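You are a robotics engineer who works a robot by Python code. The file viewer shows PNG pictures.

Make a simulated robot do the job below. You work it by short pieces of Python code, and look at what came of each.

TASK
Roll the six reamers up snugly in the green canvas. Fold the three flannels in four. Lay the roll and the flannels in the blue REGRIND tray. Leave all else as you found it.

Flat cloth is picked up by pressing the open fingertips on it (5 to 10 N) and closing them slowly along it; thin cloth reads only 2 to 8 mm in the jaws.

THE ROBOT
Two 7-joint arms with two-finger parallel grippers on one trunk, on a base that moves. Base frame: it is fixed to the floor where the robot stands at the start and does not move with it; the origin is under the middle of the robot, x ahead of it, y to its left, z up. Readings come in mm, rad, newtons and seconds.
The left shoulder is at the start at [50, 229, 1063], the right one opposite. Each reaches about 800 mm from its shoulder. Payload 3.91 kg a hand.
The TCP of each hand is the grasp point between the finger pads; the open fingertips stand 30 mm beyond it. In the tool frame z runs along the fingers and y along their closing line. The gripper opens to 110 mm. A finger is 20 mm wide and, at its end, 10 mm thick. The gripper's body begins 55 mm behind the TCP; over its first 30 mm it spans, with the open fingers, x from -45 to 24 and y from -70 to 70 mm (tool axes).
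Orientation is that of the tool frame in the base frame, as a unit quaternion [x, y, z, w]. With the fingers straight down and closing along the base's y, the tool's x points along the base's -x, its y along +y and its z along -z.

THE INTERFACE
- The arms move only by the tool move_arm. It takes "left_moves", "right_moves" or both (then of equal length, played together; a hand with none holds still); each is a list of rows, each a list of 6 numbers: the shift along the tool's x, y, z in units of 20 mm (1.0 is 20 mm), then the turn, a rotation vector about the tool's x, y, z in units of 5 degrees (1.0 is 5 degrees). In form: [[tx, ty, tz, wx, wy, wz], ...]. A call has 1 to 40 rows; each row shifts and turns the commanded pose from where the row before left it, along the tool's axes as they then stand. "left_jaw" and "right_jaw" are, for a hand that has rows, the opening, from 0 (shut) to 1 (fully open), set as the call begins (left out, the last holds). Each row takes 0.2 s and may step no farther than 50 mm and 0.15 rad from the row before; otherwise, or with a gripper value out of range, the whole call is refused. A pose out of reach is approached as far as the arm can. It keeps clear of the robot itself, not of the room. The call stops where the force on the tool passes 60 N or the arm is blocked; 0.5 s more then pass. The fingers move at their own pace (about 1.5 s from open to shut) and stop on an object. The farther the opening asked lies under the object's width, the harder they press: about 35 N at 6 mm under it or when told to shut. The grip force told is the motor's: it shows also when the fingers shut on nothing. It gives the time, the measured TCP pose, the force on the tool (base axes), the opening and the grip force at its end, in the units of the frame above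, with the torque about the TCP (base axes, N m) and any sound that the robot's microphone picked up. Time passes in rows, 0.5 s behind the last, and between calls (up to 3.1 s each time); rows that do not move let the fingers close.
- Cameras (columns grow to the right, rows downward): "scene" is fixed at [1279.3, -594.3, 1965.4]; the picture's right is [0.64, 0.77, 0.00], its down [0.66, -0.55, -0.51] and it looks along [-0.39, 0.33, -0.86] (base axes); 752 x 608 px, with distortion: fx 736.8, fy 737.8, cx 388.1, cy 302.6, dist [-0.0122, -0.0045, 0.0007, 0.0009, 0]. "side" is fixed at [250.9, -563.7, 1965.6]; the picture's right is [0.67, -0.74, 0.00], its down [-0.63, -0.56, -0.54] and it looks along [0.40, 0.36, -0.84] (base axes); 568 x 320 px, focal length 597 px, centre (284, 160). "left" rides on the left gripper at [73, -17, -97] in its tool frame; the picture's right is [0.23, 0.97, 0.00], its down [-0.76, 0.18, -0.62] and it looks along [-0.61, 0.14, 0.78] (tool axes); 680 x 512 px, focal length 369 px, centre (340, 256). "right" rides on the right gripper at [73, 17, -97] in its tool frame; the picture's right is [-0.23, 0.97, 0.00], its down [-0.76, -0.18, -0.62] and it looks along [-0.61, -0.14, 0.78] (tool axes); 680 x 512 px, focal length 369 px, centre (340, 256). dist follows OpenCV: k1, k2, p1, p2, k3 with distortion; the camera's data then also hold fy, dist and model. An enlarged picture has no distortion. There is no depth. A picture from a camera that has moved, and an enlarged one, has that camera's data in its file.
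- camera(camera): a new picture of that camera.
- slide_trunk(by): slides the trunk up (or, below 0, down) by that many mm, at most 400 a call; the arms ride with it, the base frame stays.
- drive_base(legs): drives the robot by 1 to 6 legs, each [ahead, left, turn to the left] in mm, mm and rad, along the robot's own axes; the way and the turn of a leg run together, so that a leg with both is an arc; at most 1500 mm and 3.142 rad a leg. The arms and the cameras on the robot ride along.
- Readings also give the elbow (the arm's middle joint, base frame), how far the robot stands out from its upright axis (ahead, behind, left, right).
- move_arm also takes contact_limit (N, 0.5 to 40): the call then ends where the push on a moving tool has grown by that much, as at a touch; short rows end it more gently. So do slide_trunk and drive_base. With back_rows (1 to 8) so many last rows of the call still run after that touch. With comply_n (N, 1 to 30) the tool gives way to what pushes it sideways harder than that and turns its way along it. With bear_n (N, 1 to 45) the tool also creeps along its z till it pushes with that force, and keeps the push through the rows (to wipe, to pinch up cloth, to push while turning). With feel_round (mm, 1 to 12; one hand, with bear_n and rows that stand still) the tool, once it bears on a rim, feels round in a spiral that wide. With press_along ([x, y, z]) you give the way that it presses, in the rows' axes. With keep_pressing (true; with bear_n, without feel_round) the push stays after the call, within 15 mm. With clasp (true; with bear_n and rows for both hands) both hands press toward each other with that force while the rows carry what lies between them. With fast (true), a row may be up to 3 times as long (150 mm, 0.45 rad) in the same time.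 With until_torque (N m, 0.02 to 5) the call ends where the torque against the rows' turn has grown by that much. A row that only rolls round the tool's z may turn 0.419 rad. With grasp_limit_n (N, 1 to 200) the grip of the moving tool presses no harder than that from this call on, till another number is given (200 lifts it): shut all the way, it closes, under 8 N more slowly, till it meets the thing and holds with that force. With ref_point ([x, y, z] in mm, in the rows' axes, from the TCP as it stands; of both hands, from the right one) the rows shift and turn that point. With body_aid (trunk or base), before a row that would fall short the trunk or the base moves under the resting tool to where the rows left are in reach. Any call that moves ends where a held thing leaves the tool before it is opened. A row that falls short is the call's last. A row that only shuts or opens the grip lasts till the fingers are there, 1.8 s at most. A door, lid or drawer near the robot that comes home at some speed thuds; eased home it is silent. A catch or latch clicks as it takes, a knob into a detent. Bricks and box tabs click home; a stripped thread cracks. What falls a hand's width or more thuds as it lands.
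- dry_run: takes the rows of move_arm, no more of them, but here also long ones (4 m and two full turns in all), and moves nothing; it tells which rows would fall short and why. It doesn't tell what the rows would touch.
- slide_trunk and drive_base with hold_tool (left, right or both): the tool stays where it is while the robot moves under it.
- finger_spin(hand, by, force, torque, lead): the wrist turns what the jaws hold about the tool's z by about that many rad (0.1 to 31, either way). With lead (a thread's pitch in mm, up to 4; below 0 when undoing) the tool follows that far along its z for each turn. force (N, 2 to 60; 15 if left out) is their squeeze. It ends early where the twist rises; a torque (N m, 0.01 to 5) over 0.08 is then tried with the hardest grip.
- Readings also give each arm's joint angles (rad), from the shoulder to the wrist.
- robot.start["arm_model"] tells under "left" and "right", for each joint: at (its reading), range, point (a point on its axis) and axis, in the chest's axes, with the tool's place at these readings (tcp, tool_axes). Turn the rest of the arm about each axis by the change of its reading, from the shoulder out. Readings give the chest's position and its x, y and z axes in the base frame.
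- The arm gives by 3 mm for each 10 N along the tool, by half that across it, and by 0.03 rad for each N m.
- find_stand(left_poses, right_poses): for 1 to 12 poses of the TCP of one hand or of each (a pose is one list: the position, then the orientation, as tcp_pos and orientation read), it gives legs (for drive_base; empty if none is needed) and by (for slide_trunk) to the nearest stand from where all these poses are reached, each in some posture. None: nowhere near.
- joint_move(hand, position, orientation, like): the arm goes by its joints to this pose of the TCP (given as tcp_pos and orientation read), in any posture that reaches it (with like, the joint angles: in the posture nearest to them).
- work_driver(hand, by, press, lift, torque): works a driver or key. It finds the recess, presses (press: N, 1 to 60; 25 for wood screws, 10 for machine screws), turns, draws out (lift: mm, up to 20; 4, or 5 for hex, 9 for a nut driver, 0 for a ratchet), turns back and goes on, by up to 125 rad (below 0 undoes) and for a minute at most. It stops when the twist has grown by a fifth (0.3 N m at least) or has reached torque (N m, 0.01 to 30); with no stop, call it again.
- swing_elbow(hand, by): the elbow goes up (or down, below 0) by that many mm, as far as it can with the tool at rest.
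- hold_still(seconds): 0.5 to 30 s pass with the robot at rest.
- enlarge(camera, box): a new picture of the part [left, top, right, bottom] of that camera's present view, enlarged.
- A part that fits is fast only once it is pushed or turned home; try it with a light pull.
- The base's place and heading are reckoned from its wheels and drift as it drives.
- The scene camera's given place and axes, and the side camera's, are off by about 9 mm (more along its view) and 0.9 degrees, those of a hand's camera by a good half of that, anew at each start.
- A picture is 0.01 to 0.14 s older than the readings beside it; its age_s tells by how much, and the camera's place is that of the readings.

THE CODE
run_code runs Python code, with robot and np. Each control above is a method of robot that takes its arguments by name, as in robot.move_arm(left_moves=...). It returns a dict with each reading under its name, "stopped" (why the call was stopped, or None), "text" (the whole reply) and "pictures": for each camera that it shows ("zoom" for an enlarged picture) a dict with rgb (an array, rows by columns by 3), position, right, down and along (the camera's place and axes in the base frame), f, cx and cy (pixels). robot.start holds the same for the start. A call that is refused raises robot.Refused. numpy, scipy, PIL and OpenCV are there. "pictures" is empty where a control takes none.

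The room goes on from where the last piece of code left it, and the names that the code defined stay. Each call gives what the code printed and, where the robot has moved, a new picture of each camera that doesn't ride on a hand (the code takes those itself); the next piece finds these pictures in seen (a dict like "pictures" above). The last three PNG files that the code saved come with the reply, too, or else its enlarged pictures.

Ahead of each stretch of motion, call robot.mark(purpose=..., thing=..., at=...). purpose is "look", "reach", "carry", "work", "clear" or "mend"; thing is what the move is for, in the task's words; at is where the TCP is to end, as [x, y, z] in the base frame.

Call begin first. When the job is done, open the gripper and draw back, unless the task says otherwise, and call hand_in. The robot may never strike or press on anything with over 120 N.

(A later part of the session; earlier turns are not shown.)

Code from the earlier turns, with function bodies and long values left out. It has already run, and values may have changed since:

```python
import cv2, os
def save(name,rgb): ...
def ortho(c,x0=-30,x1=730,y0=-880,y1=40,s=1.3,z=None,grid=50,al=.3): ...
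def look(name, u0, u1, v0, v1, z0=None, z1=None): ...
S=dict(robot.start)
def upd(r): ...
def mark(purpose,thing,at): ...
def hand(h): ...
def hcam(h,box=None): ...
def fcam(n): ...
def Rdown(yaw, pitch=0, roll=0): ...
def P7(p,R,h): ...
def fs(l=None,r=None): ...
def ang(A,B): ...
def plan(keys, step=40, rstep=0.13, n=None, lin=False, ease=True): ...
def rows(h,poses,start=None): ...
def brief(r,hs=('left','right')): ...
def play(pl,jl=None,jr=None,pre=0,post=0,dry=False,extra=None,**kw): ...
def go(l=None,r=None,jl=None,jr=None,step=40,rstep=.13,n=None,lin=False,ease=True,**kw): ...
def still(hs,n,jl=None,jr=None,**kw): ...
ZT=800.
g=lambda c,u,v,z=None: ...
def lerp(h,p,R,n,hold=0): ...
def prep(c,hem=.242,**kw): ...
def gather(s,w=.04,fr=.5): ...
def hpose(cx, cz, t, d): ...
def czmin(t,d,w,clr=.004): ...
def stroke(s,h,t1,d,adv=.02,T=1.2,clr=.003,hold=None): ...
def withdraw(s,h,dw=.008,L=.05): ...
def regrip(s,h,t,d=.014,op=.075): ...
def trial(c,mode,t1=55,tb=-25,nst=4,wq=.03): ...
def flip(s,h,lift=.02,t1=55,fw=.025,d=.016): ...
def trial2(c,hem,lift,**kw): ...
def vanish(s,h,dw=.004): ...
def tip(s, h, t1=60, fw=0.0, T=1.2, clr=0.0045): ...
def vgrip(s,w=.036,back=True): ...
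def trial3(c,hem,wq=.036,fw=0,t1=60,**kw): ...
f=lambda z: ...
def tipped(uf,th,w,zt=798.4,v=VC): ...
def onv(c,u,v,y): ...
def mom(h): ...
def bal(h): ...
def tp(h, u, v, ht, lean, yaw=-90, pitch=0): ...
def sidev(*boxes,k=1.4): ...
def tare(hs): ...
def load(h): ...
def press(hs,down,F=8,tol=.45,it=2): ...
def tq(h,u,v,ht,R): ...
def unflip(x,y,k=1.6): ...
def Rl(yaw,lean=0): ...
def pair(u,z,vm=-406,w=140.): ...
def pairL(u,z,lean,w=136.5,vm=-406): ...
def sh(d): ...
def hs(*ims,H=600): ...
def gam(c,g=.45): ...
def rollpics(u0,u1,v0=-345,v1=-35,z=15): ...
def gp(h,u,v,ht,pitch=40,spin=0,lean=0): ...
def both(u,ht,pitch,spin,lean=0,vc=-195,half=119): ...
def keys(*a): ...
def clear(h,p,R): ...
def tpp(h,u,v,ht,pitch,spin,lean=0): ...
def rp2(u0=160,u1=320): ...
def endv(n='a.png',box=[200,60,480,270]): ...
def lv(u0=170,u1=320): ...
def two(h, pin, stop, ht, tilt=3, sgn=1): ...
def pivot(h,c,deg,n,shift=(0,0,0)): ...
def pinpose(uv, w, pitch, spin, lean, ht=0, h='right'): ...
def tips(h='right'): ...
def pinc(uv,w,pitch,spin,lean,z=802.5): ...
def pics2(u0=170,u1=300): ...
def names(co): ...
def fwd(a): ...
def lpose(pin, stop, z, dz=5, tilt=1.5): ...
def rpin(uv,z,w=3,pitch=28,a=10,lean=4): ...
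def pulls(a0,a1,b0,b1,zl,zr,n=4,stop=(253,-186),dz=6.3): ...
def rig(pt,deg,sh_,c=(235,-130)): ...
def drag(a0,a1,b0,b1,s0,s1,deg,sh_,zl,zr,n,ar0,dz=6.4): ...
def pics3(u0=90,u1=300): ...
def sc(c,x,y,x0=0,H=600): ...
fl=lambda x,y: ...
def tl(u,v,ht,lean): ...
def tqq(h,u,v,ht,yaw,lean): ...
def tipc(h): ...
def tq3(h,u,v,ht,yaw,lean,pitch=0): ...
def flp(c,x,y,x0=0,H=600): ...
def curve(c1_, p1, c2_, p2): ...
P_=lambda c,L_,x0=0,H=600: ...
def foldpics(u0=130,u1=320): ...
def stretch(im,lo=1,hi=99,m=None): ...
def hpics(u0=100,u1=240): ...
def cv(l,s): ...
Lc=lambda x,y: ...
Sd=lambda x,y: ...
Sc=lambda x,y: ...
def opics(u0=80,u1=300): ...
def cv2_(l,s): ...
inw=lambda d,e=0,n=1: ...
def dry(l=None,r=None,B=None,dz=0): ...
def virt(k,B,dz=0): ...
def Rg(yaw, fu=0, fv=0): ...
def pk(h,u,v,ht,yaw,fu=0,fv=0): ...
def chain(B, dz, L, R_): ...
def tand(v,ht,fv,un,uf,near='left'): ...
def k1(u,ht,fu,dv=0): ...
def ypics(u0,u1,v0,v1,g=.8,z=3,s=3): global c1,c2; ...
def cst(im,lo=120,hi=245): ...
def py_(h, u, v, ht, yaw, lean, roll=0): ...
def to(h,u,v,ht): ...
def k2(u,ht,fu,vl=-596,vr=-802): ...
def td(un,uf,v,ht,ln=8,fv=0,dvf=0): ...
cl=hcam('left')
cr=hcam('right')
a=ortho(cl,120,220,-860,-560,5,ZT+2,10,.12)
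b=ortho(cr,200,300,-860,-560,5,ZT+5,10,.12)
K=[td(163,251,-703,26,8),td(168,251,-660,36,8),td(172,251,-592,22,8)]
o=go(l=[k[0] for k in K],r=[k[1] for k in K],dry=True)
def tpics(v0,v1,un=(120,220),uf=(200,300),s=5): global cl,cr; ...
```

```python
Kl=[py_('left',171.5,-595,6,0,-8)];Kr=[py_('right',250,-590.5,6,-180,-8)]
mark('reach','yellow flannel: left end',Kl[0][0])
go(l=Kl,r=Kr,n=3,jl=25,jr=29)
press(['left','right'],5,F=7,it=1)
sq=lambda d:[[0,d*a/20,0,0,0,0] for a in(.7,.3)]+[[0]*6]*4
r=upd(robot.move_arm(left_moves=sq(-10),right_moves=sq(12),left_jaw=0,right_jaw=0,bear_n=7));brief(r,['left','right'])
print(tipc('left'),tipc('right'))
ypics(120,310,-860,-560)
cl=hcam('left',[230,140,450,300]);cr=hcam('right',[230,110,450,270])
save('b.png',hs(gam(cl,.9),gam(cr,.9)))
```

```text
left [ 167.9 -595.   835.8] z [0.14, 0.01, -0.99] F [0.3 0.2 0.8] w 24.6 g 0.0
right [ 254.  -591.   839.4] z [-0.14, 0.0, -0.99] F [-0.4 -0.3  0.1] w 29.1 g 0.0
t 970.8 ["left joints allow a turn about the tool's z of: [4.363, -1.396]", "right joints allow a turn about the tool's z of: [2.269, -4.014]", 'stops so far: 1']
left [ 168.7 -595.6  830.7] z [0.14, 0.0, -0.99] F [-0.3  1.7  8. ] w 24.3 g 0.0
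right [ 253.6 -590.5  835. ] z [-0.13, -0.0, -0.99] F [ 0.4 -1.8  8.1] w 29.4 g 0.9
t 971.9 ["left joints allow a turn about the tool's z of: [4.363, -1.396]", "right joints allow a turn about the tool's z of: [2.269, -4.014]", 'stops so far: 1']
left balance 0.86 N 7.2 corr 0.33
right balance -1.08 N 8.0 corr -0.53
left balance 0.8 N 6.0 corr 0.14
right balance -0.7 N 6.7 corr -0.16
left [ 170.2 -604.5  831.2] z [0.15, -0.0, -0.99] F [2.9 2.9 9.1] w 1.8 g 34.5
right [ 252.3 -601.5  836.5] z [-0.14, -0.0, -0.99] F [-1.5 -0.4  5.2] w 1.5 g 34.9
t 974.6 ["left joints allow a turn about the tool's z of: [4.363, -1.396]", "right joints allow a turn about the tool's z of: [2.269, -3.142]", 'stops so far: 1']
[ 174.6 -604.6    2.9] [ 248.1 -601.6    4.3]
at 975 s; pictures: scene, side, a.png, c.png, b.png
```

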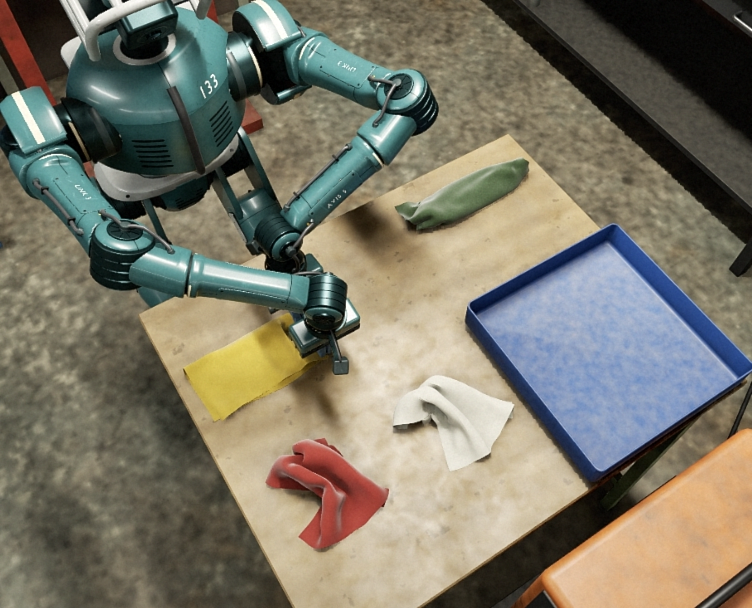

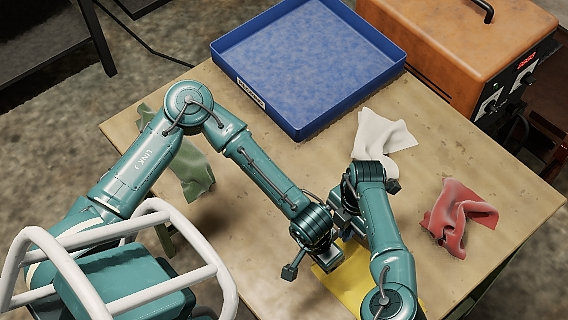

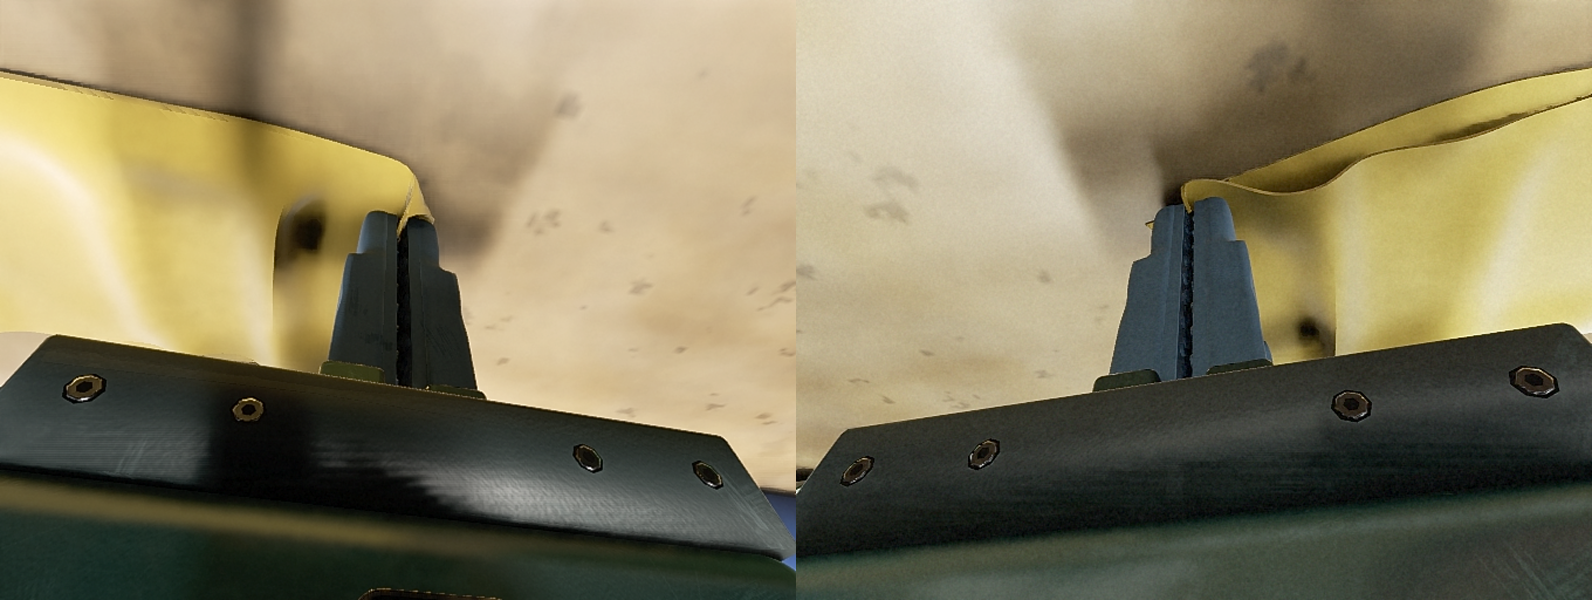

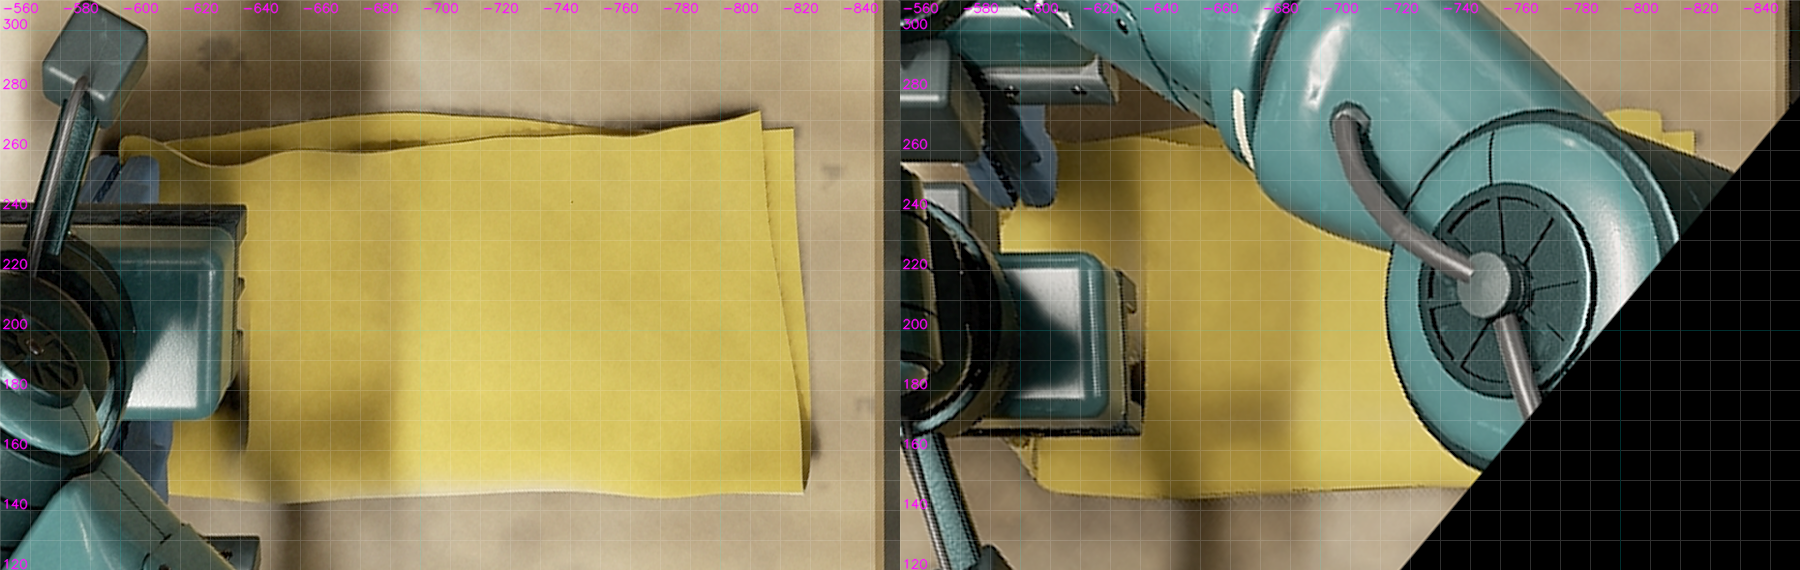

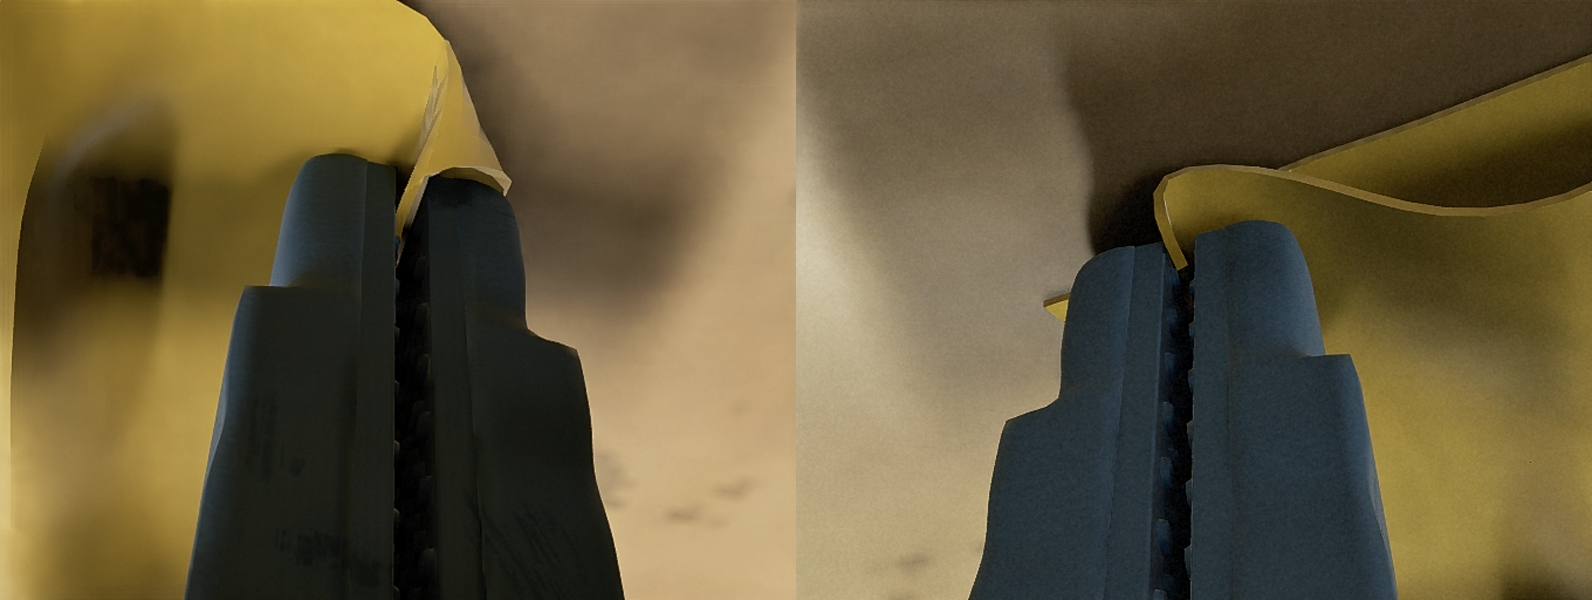

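```python
mark('mend','yellow flannel: left end',hand('left')[0])
go(l=[pk('left',172,-600,7,0,-8,1),pk('left',171,-599,13,0,-8,2.5)],r=[pk('right',249,-598,7,-180,8,1),pk('right',249,-597,13,-180,8,2.5)],jl=28,jr=28,n=3)
print(tipc('left'),tipc('right'))
for h in('left','right'):
    p,R=hand(h);print(np.round([p+R@[0,s*17,30] for s in(-1,1)],1))
tpics(-680,-530)
save('a.png',hs(gam(hcam('left',[200,120,480,320]),.9),gam(hcam('right',[200,100,480,300]),.9)))
```

```text
left [ 165.8 -598.2  839.7] z [0.13, -0.05, -0.99] F [ 0.2 -0.1  0.4] w 27.9 g 0.1
right [ 254.4 -596.6  845. ] z [-0.13, -0.04, -0.99] F [-0.5 -0.2  0.2] w 27.6 g 0.0
t 975.6 ["left joints allow a turn about the tool's z of: [4.363, -1.396]", "right joints allow a turn about the tool's z of: [2.269, -4.014]", 'stops so far: 1']
[ 169.7 -599.5   11.4] [ 250.4 -597.8   12.8]
[[ 169.6 -616.5  810.7]
 [ 169.8 -582.5  809.2]]
[[ 250.4 -580.8  814.6]
 [ 250.4 -614.8  816. ]]
at 976 s; pictures: scene, side, b.png, a.png
```

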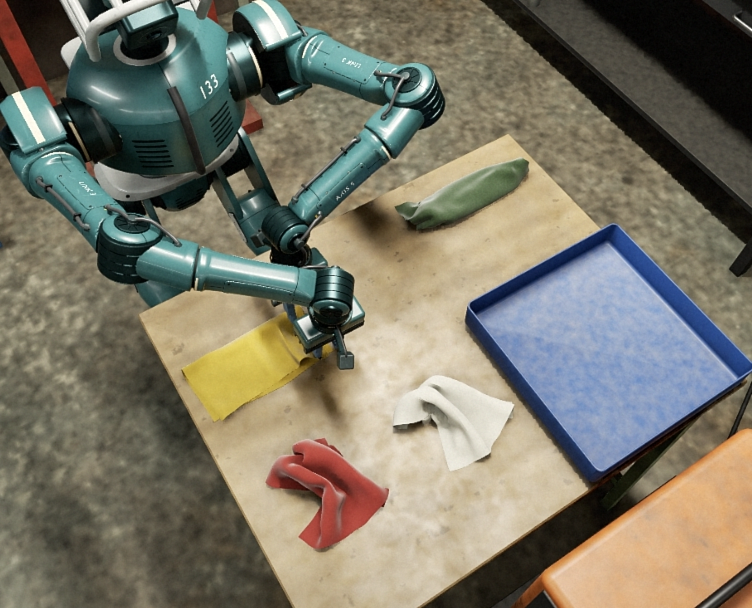

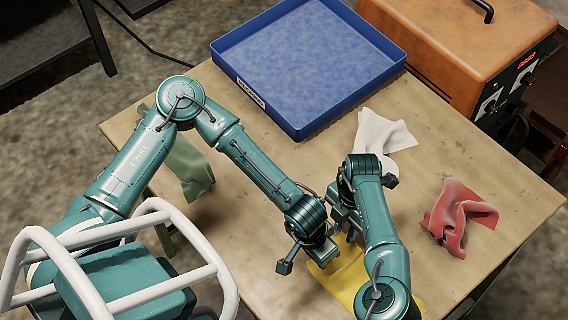

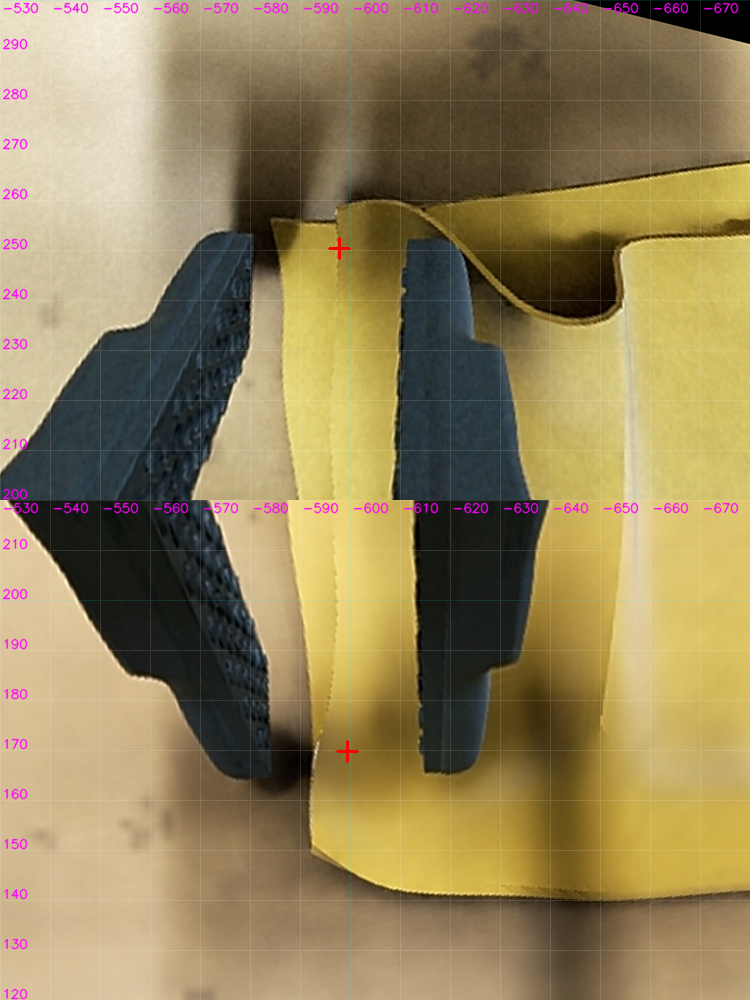

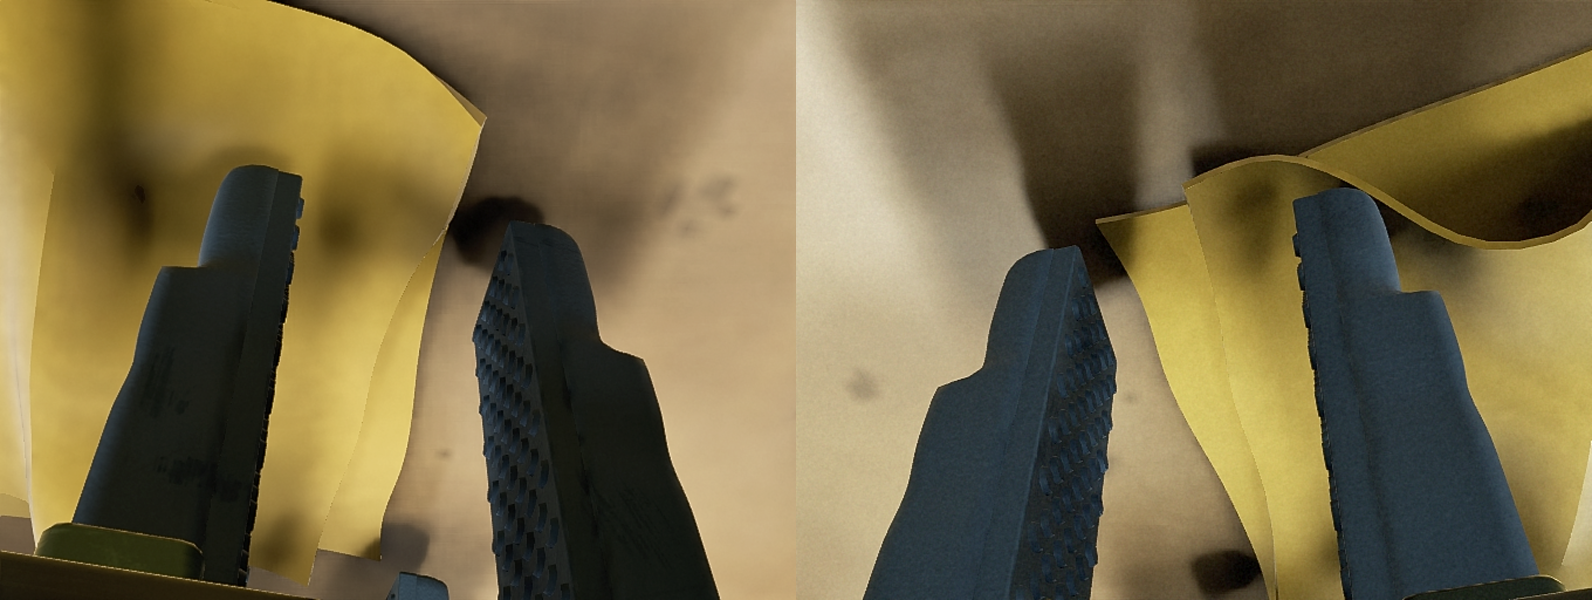

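```python
Kl=[pk('left',165,-602.5,5,0,-8,4)];Kr=[pk('right',244,-603.5,5,-180,8,2)]
mark('mend','yellow flannel: left end',Kl[0][0])
go(l=Kl,r=Kr,n=2)
press(['left','right'],4,F=7,it=0)
```

```text
left [ 160.5 -600.7  834.8] z [0.13, -0.06, -0.99] F [0.2 0.3 0.6] w 27.9 g 0.0
right [ 247.8 -602.4  838.4] z [-0.14, -0.04, -0.99] F [-0.2 -0.   0.3] w 27.6 g 0.0
t 976.4 ["left joints allow a turn about the tool's z of: [4.363, -1.396]", "right joints allow a turn about the tool's z of: [2.269, -4.014]", 'stops so far: 1']
left [ 161.1 -601.3  830. ] z [0.14, -0.07, -0.99] F [-2.2  1.1  8.3] w 27.9 g 0.0
right [ 247.7 -602.6  834.9] z [-0.13, -0.04, -0.99] F [ 0.5 -0.2  7.9] w 27.6 g 0.0
t 977.6 ["left joints allow a turn about the tool's z of: [4.363, -1.396]", "right joints allow a turn about the tool's z of: [2.269, -4.014]", 'stops so far: 1']
left balance -0.78 N 8.0 corr -0.2
right balance 0.58 N 7.6 corr 0.14
at 978 s; pictures: scene, side
```

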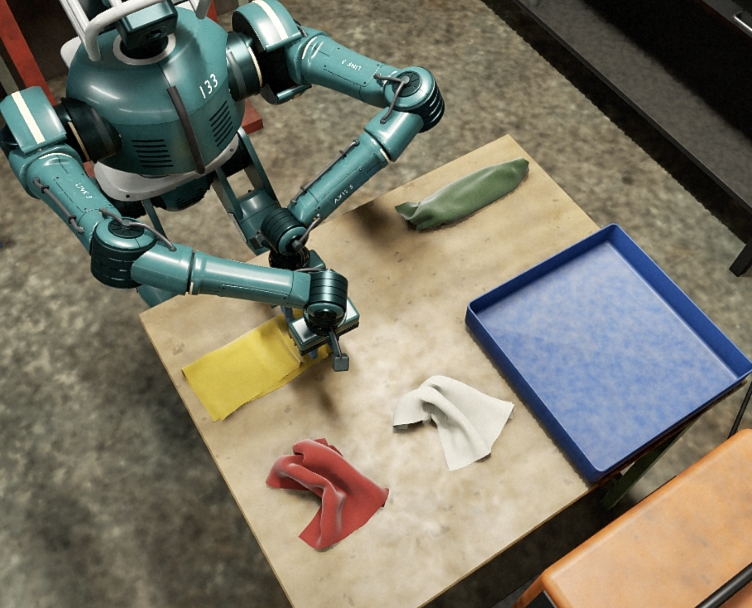

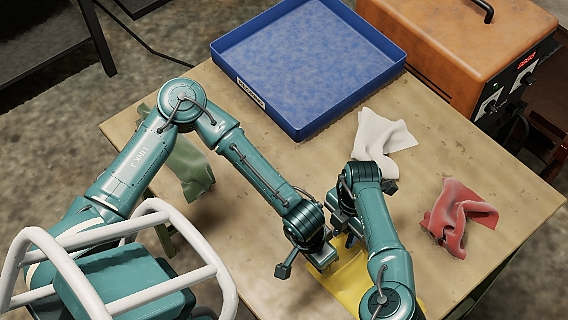

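```python
a=hs(gam(hcam('left',[230,140,480,300]),.9),gam(hcam('right',[230,110,480,270]),.9))
still(['left','right'],6,jl=0,jr=0,bear_n=7)
print(tipc('left'),tipc('right'))
save('c.png',a)
tpics(-680,-530)
save('a.png',hs(gam(hcam('left',[230,140,480,300]),.9),gam(hcam('right',[230,110,480,270]),.9)))
```

```text
left [ 163.1 -602.7  831.8] z [0.15, -0.07, -0.99] F [ 3.  -1.   7.9] w 3.6 g 35.1
right [ 247.1 -603.2  835.3] z [-0.14, -0.04, -0.99] F [-0.7 -1.   8.4] w 8.7 g 24.7
t 979.5 ["left joints allow a turn about the tool's z of: [4.363, -1.396]", "right joints allow a turn about the tool's z of: [2.269, -4.014]", 'stops so far: 1']
[ 167.5 -604.8    3.6] [ 243.  -604.5    3.1]
at 980 s; pictures: scene, side, c.png, b.png, a.png
```

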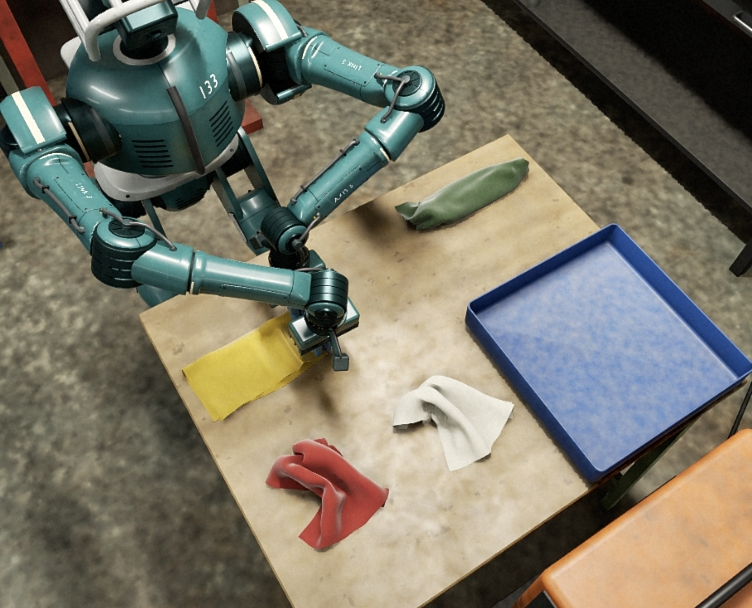

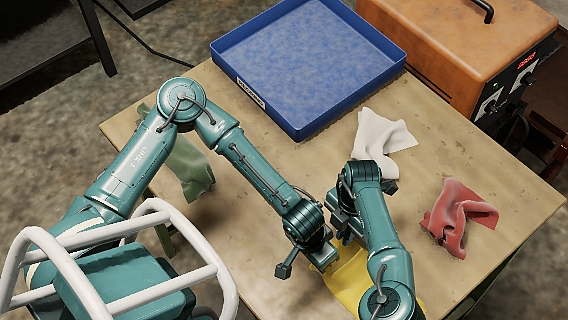

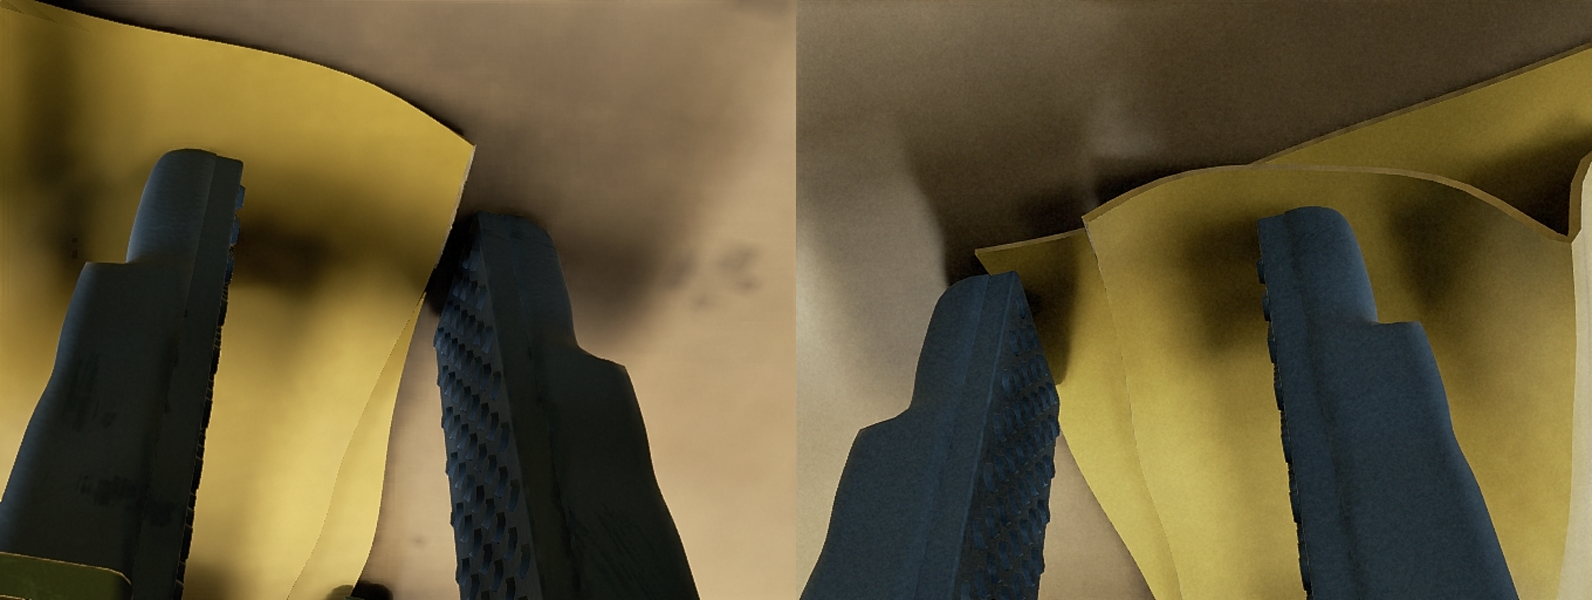

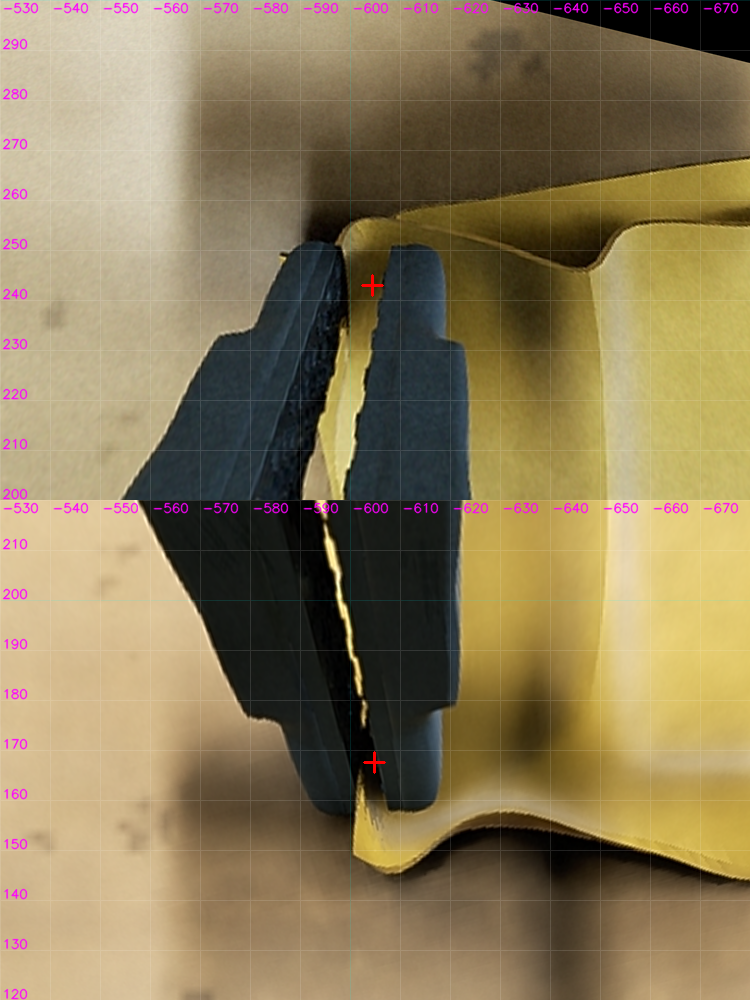

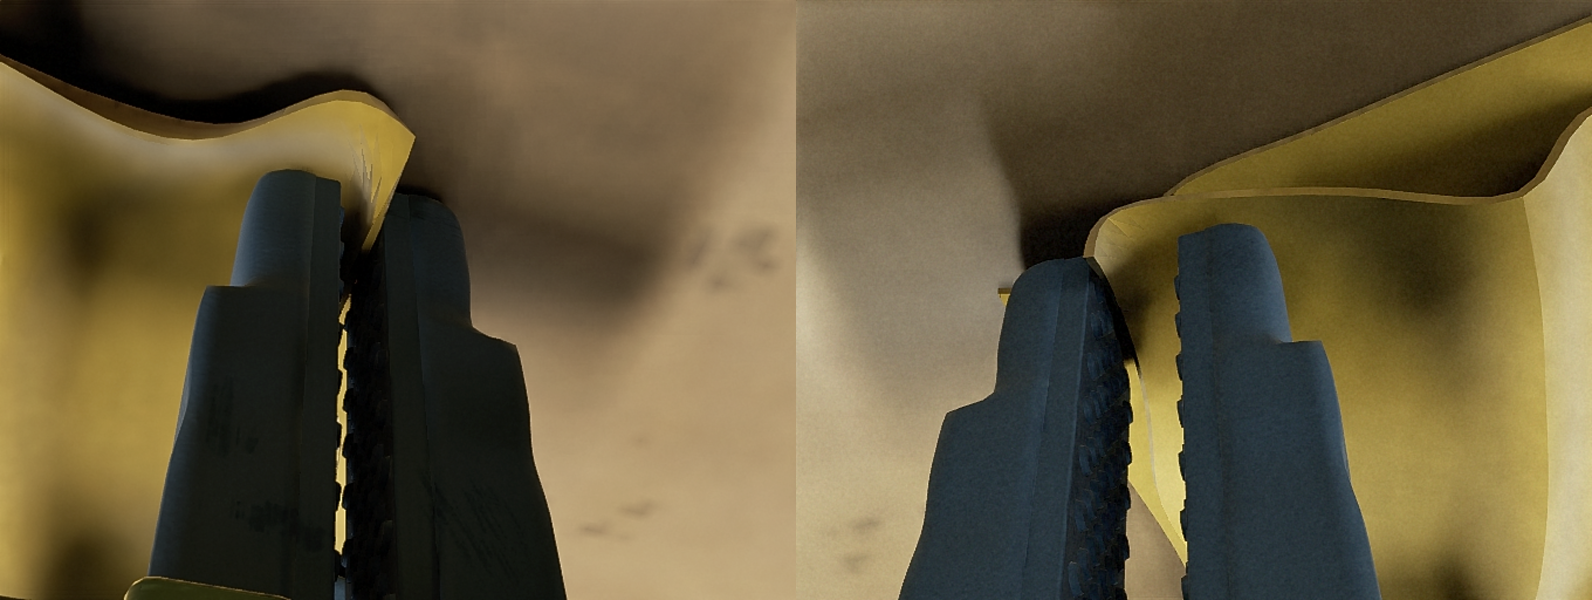

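```python
Kr=[pk('right',244,-608,11,-180,8,2),pk('right',244,-614,12,-180,8,2),pk('right',244.5,-615,5,-180,8,1.6)]
mark('mend','yellow flannel: left end',Kr[-1][0])
go(r=Kr,jr=41,n=5)
press(['right'],4,F=8,it=0)
print(tipc('right'))
save('c.png',gam(hcam('right',[230,110,500,290]),.9))
```

```text
right [ 248.7 -613.   835.7] z [-0.14, -0.03, -0.99] F [-0.3  0.1  1.1] w 40.8 g 0.0
t 980.8 ["right joints allow a turn about the tool's z of: [2.269, -4.014]", 'stops so far: 1']
right [ 248.5 -612.6  834.3] z [-0.14, -0.03, -0.99] F [-0.5  0.1  8.4] w 40.8 g 0.1
t 982.0 ["right joints allow a turn about the tool's z of: [2.269, -4.014]", 'stops so far: 1']
right balance -1.07 N 7.2 corr -0.61
[ 244.3 -613.6    2.1]
at 982 s; pictures: scene, side, c.png
```

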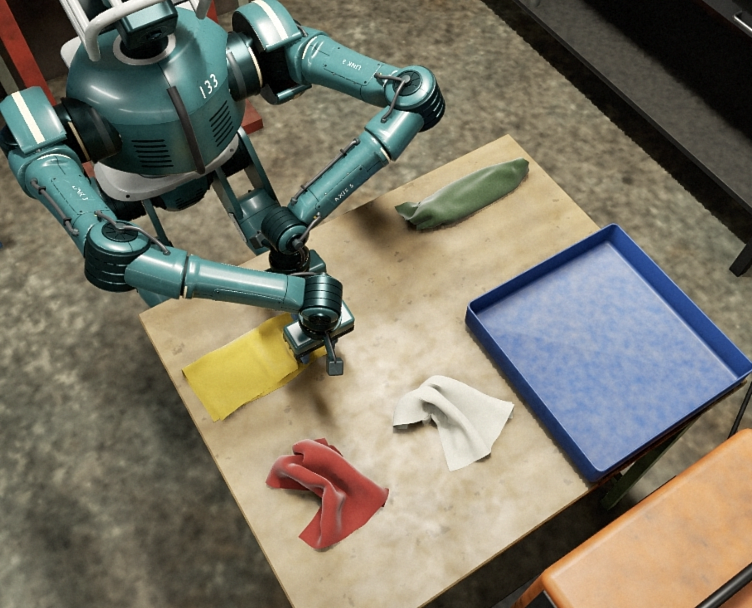

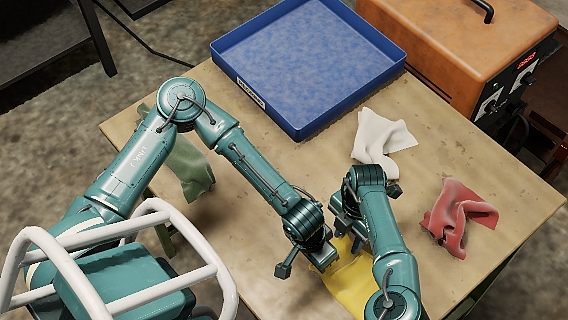

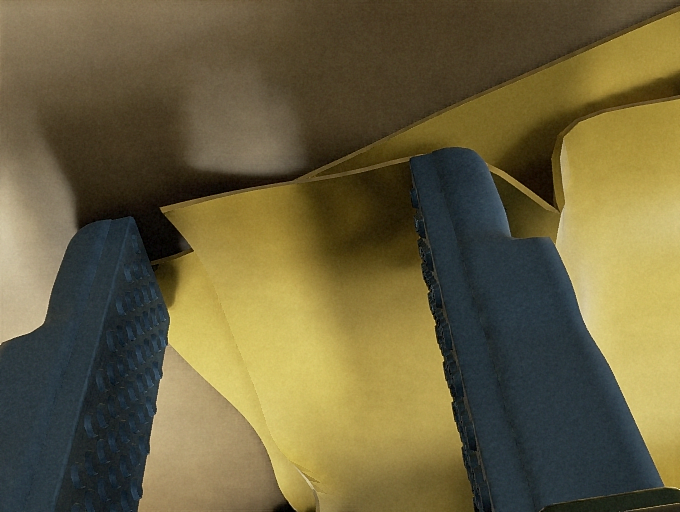

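```python
t=tipc('left');print(t)
Kl=[pk('left',t[0],t[1],3.5,0,-15,4),pk('left',t[0],t[1],3.5,0,-22,4),pk('left',t[0],t[1],3.5,0,-22,4)]
Kr=[pk('right',243,-614,9,-180,6,1.6),pk('right',240,-614.5,9,-180,0,1.6),pk('right',240,-614.5,7,-180,0,1.6)]
o=go(l=Kl,r=Kr,dry=True,n=5)
if 'every row' in o['text']:
    mark('mend','yellow flannel: left end',Kr[-1][0])
    go(l=Kl,r=Kr,n=5)
    print(tipc('left'),tipc('right'))
    tpics(-680,-530)
    save('c.png',gam(hcam('right',[230,110,500,290]),.9))
```

```text
[ 167.  -604.2    3.8]
5 rows: every row is in reach
left [ 155.4 -601.4  832.3] z [0.37, -0.07, -0.93] F [-0.  -0.5  4.4] w 2.4 g 34.9
right [ 239.8 -614.5  835.7] z [-0.0, -0.03, -1.0] F [ 0.  -0.2  0.5] w 40.8 g 0.0
t 983.3 ["left joints allow a turn about the tool's z of: [5.061, -1.92]", "right joints allow a turn about the tool's z of: [2.094, -4.189]", 'stops so far: 1']
[ 166.4 -603.5    5.9] [ 239.7 -615.3    3.2]
at 983 s; pictures: scene, side, b.png, c.png
```

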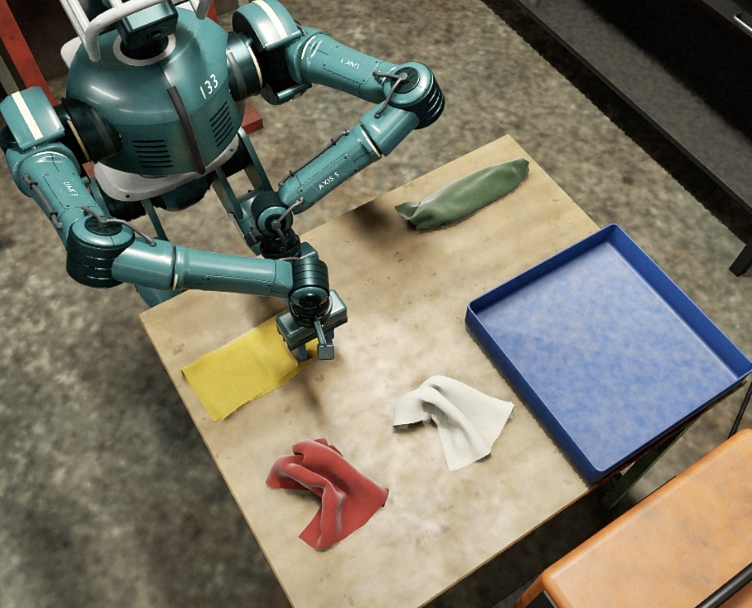

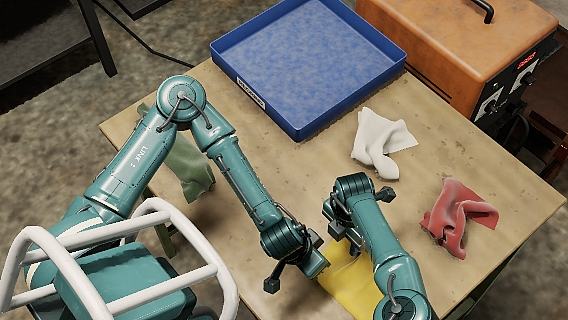

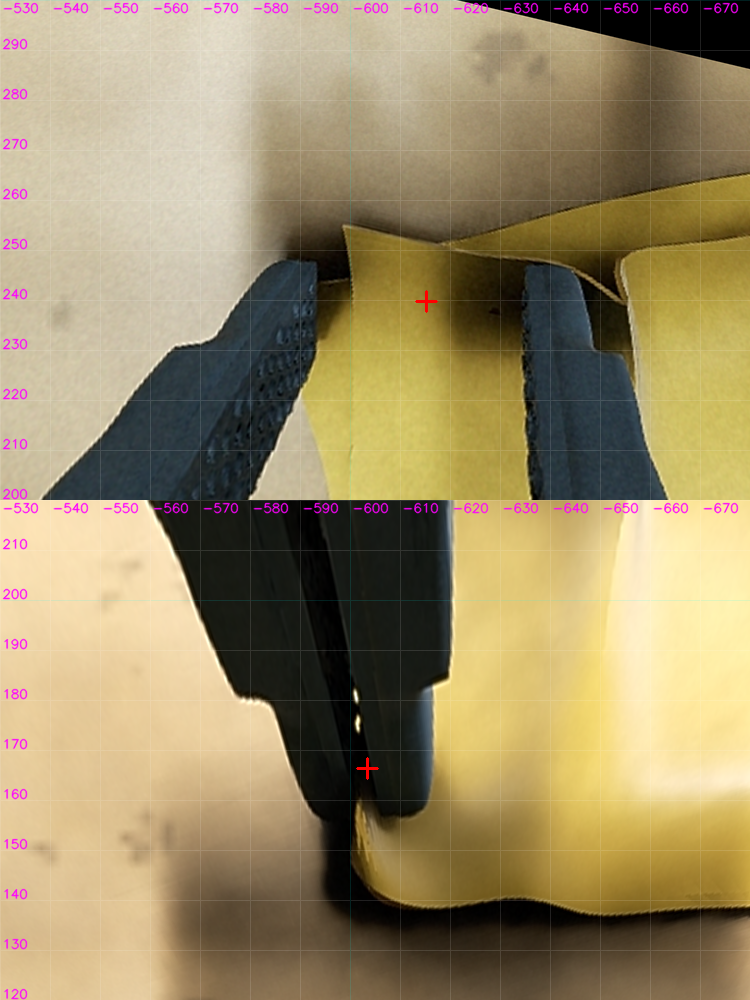

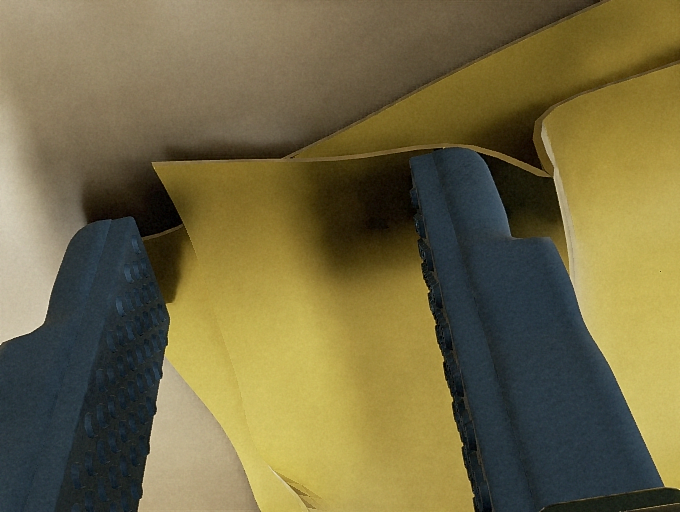

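```python
press(['right'],2,F=8,it=0)
print(tipc('right'),S['right_moment'],load('right'))
```

```text
right [ 239.5 -614.   833.8] z [-0.0, -0.03, -1.0] F [-1.1 -0.8  8.5] w 40.8 g 0.1
t 984.5 ["right joints allow a turn about the tool's z of: [2.094, -4.189]", 'stops so far: 1']
right balance -0.26 N 8.0 corr 0
[ 239.5 -614.8    1.3] [-0.05, -0.03, 0.02] (np.float64(-0.05192732029259359), np.float64(7.97785408711908))
at 985 s; pictures: scene, side
```

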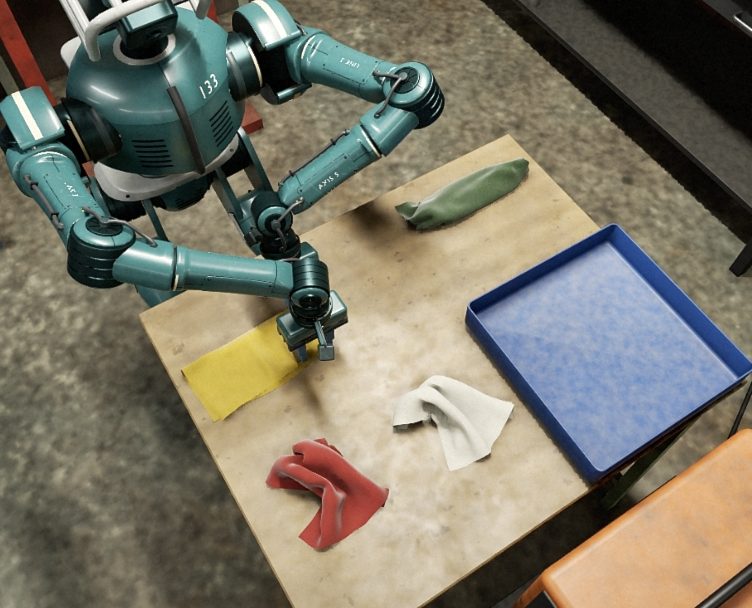

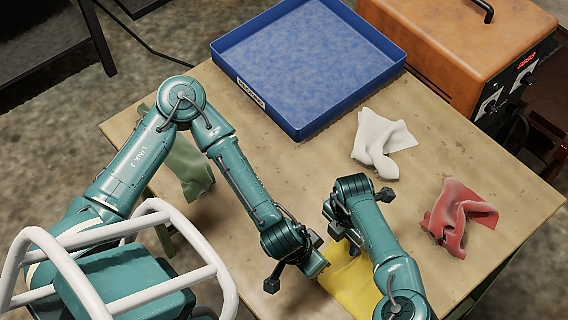

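```python
r=upd(robot.move_arm(right_moves=[[0,0,0,-.12,0,0],[0,0,0,-.14,0,0]]+[[0]*6]*5,right_jaw=0,bear_n=8));brief(r,['right'])
print(tipc('right'))
tpics(-680,-530)
save('c.png',gam(hcam('right',[230,110,500,290]),.9))
```

```text
right [ 239.6 -614.1  833.6] z [0.0, -0.05, -1.0] F [-1.3 -0.9  8.5] w 3.3 g 35.4
t 986.1 ["right joints allow a turn about the tool's z of: [2.094, -4.189]", 'stops so far: 1']
[ 239.6 -615.5    1.1]
at 986 s; pictures: scene, side, b.png, c.png
```

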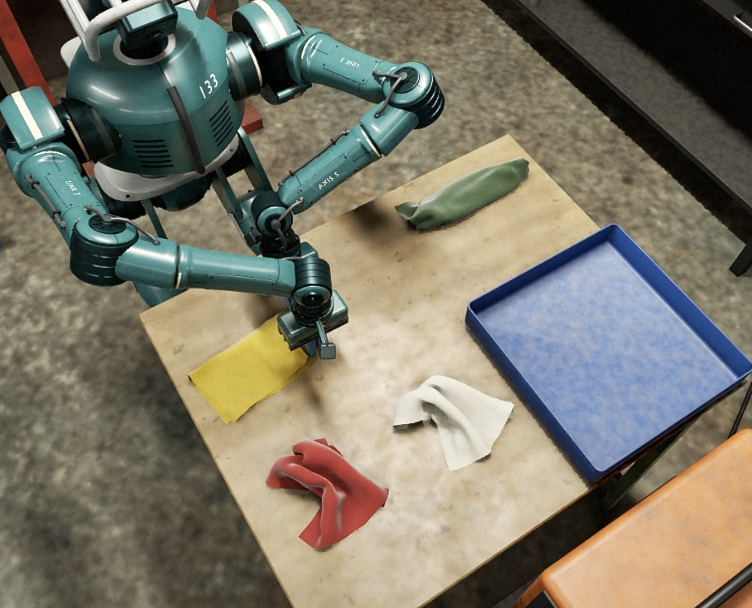

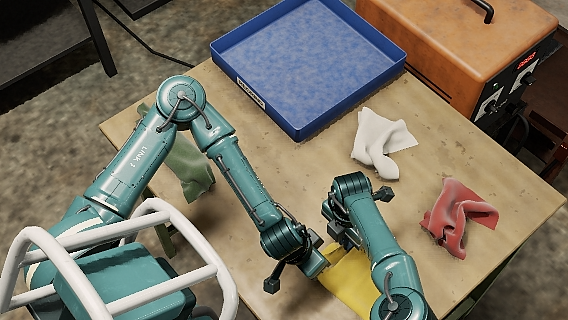

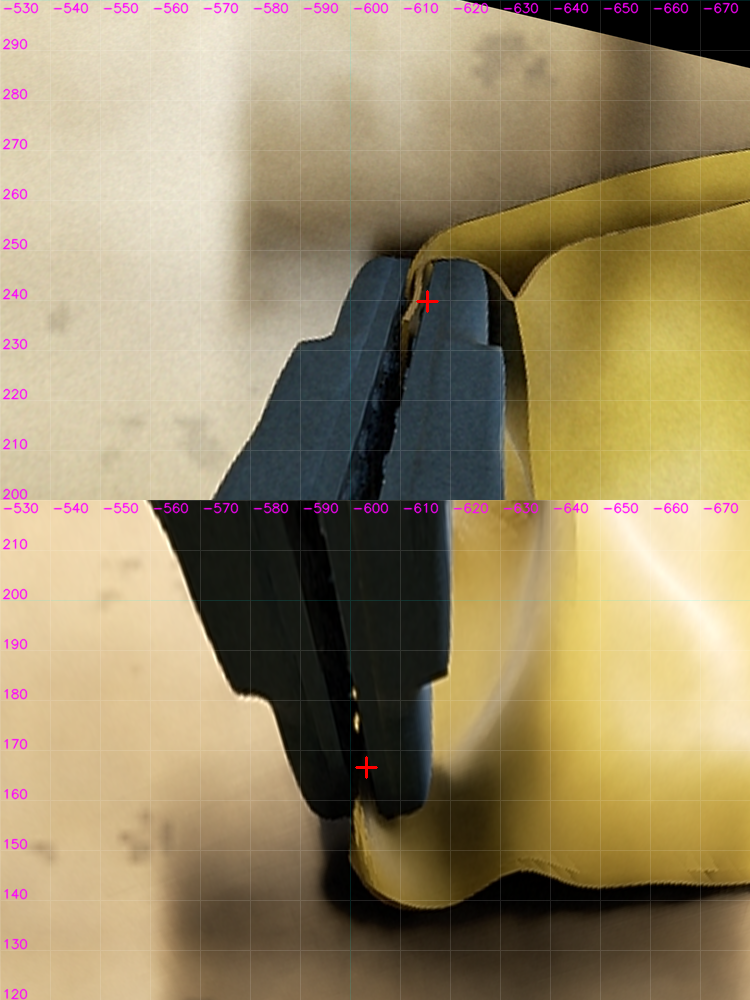

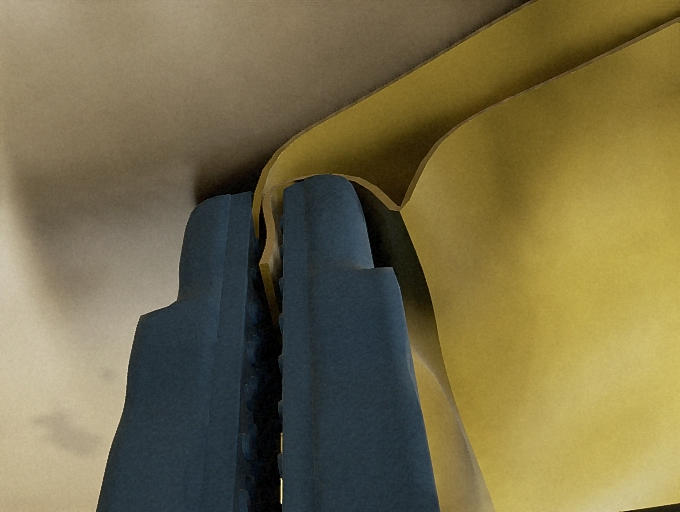

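```python
def t2(v,ht,dh=22,dv=0,un=163,uf=244,ln=14,lf=5,fv=0): return pk('left',un,v,ht,0,-ln,fv),pk('right',uf,v+dv,ht-dh,-180,lf,fv)
K=[t2(-612,35,8,-10,165,241,20,2),t2(-655,130,18,-5),t2(-690,245,22,0)]
K2=[t2(-700,215),t2(-760,150,18,-8),t2(-812,105,18,-8),t2(-790,100,20,-6),t2(-730,55,10,-18),t2(-700,8,0,-22)]
o=dry(l=[k[0] for k in K+K2],r=[k[1] for k in K+K2])
o=go(l=[k[0] for k in K],r=[k[1] for k in K],dry=True)
if 'every row' in o['text']:
    mark('work','yellow flannel',K[-1][0][0])
    go(l=[k[0] for k in K],r=[k[1] for k in K],step=[14,26,30])
    c1=look('scene',120,300,-800,-620,ZT,ZT+260);c2=look('side',120,300,-800,-620,ZT,ZT+260)
    save('a.png',hs(gam(hcam('left'),.8),gam(hcam('right'),.8)));save('b.png',hs(gam(c1,.8),gam(c2,.8)))
```

```text
9 rows: every row is in reach
8 rows: every row is in reach
left [ 158.  -690.1 1072.3] z [0.25, 0.0, -0.97] F [ 8.5  0.4 -1.3] w 2.1 g 34.8
right [ 244.7 -690.3 1053.1] z [-0.1, 0.0, -0.99] F [-8.5 -0.3  1.4] w 3.0 g 35.3
t 989.2 ["left joints allow a turn about the tool's z of: [3.316, -1.92]", "right joints allow a turn about the tool's z of: [2.443, -4.014]", 'stops so far: 1']
at 990 s; pictures: scene, side, a.png, b.png
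```

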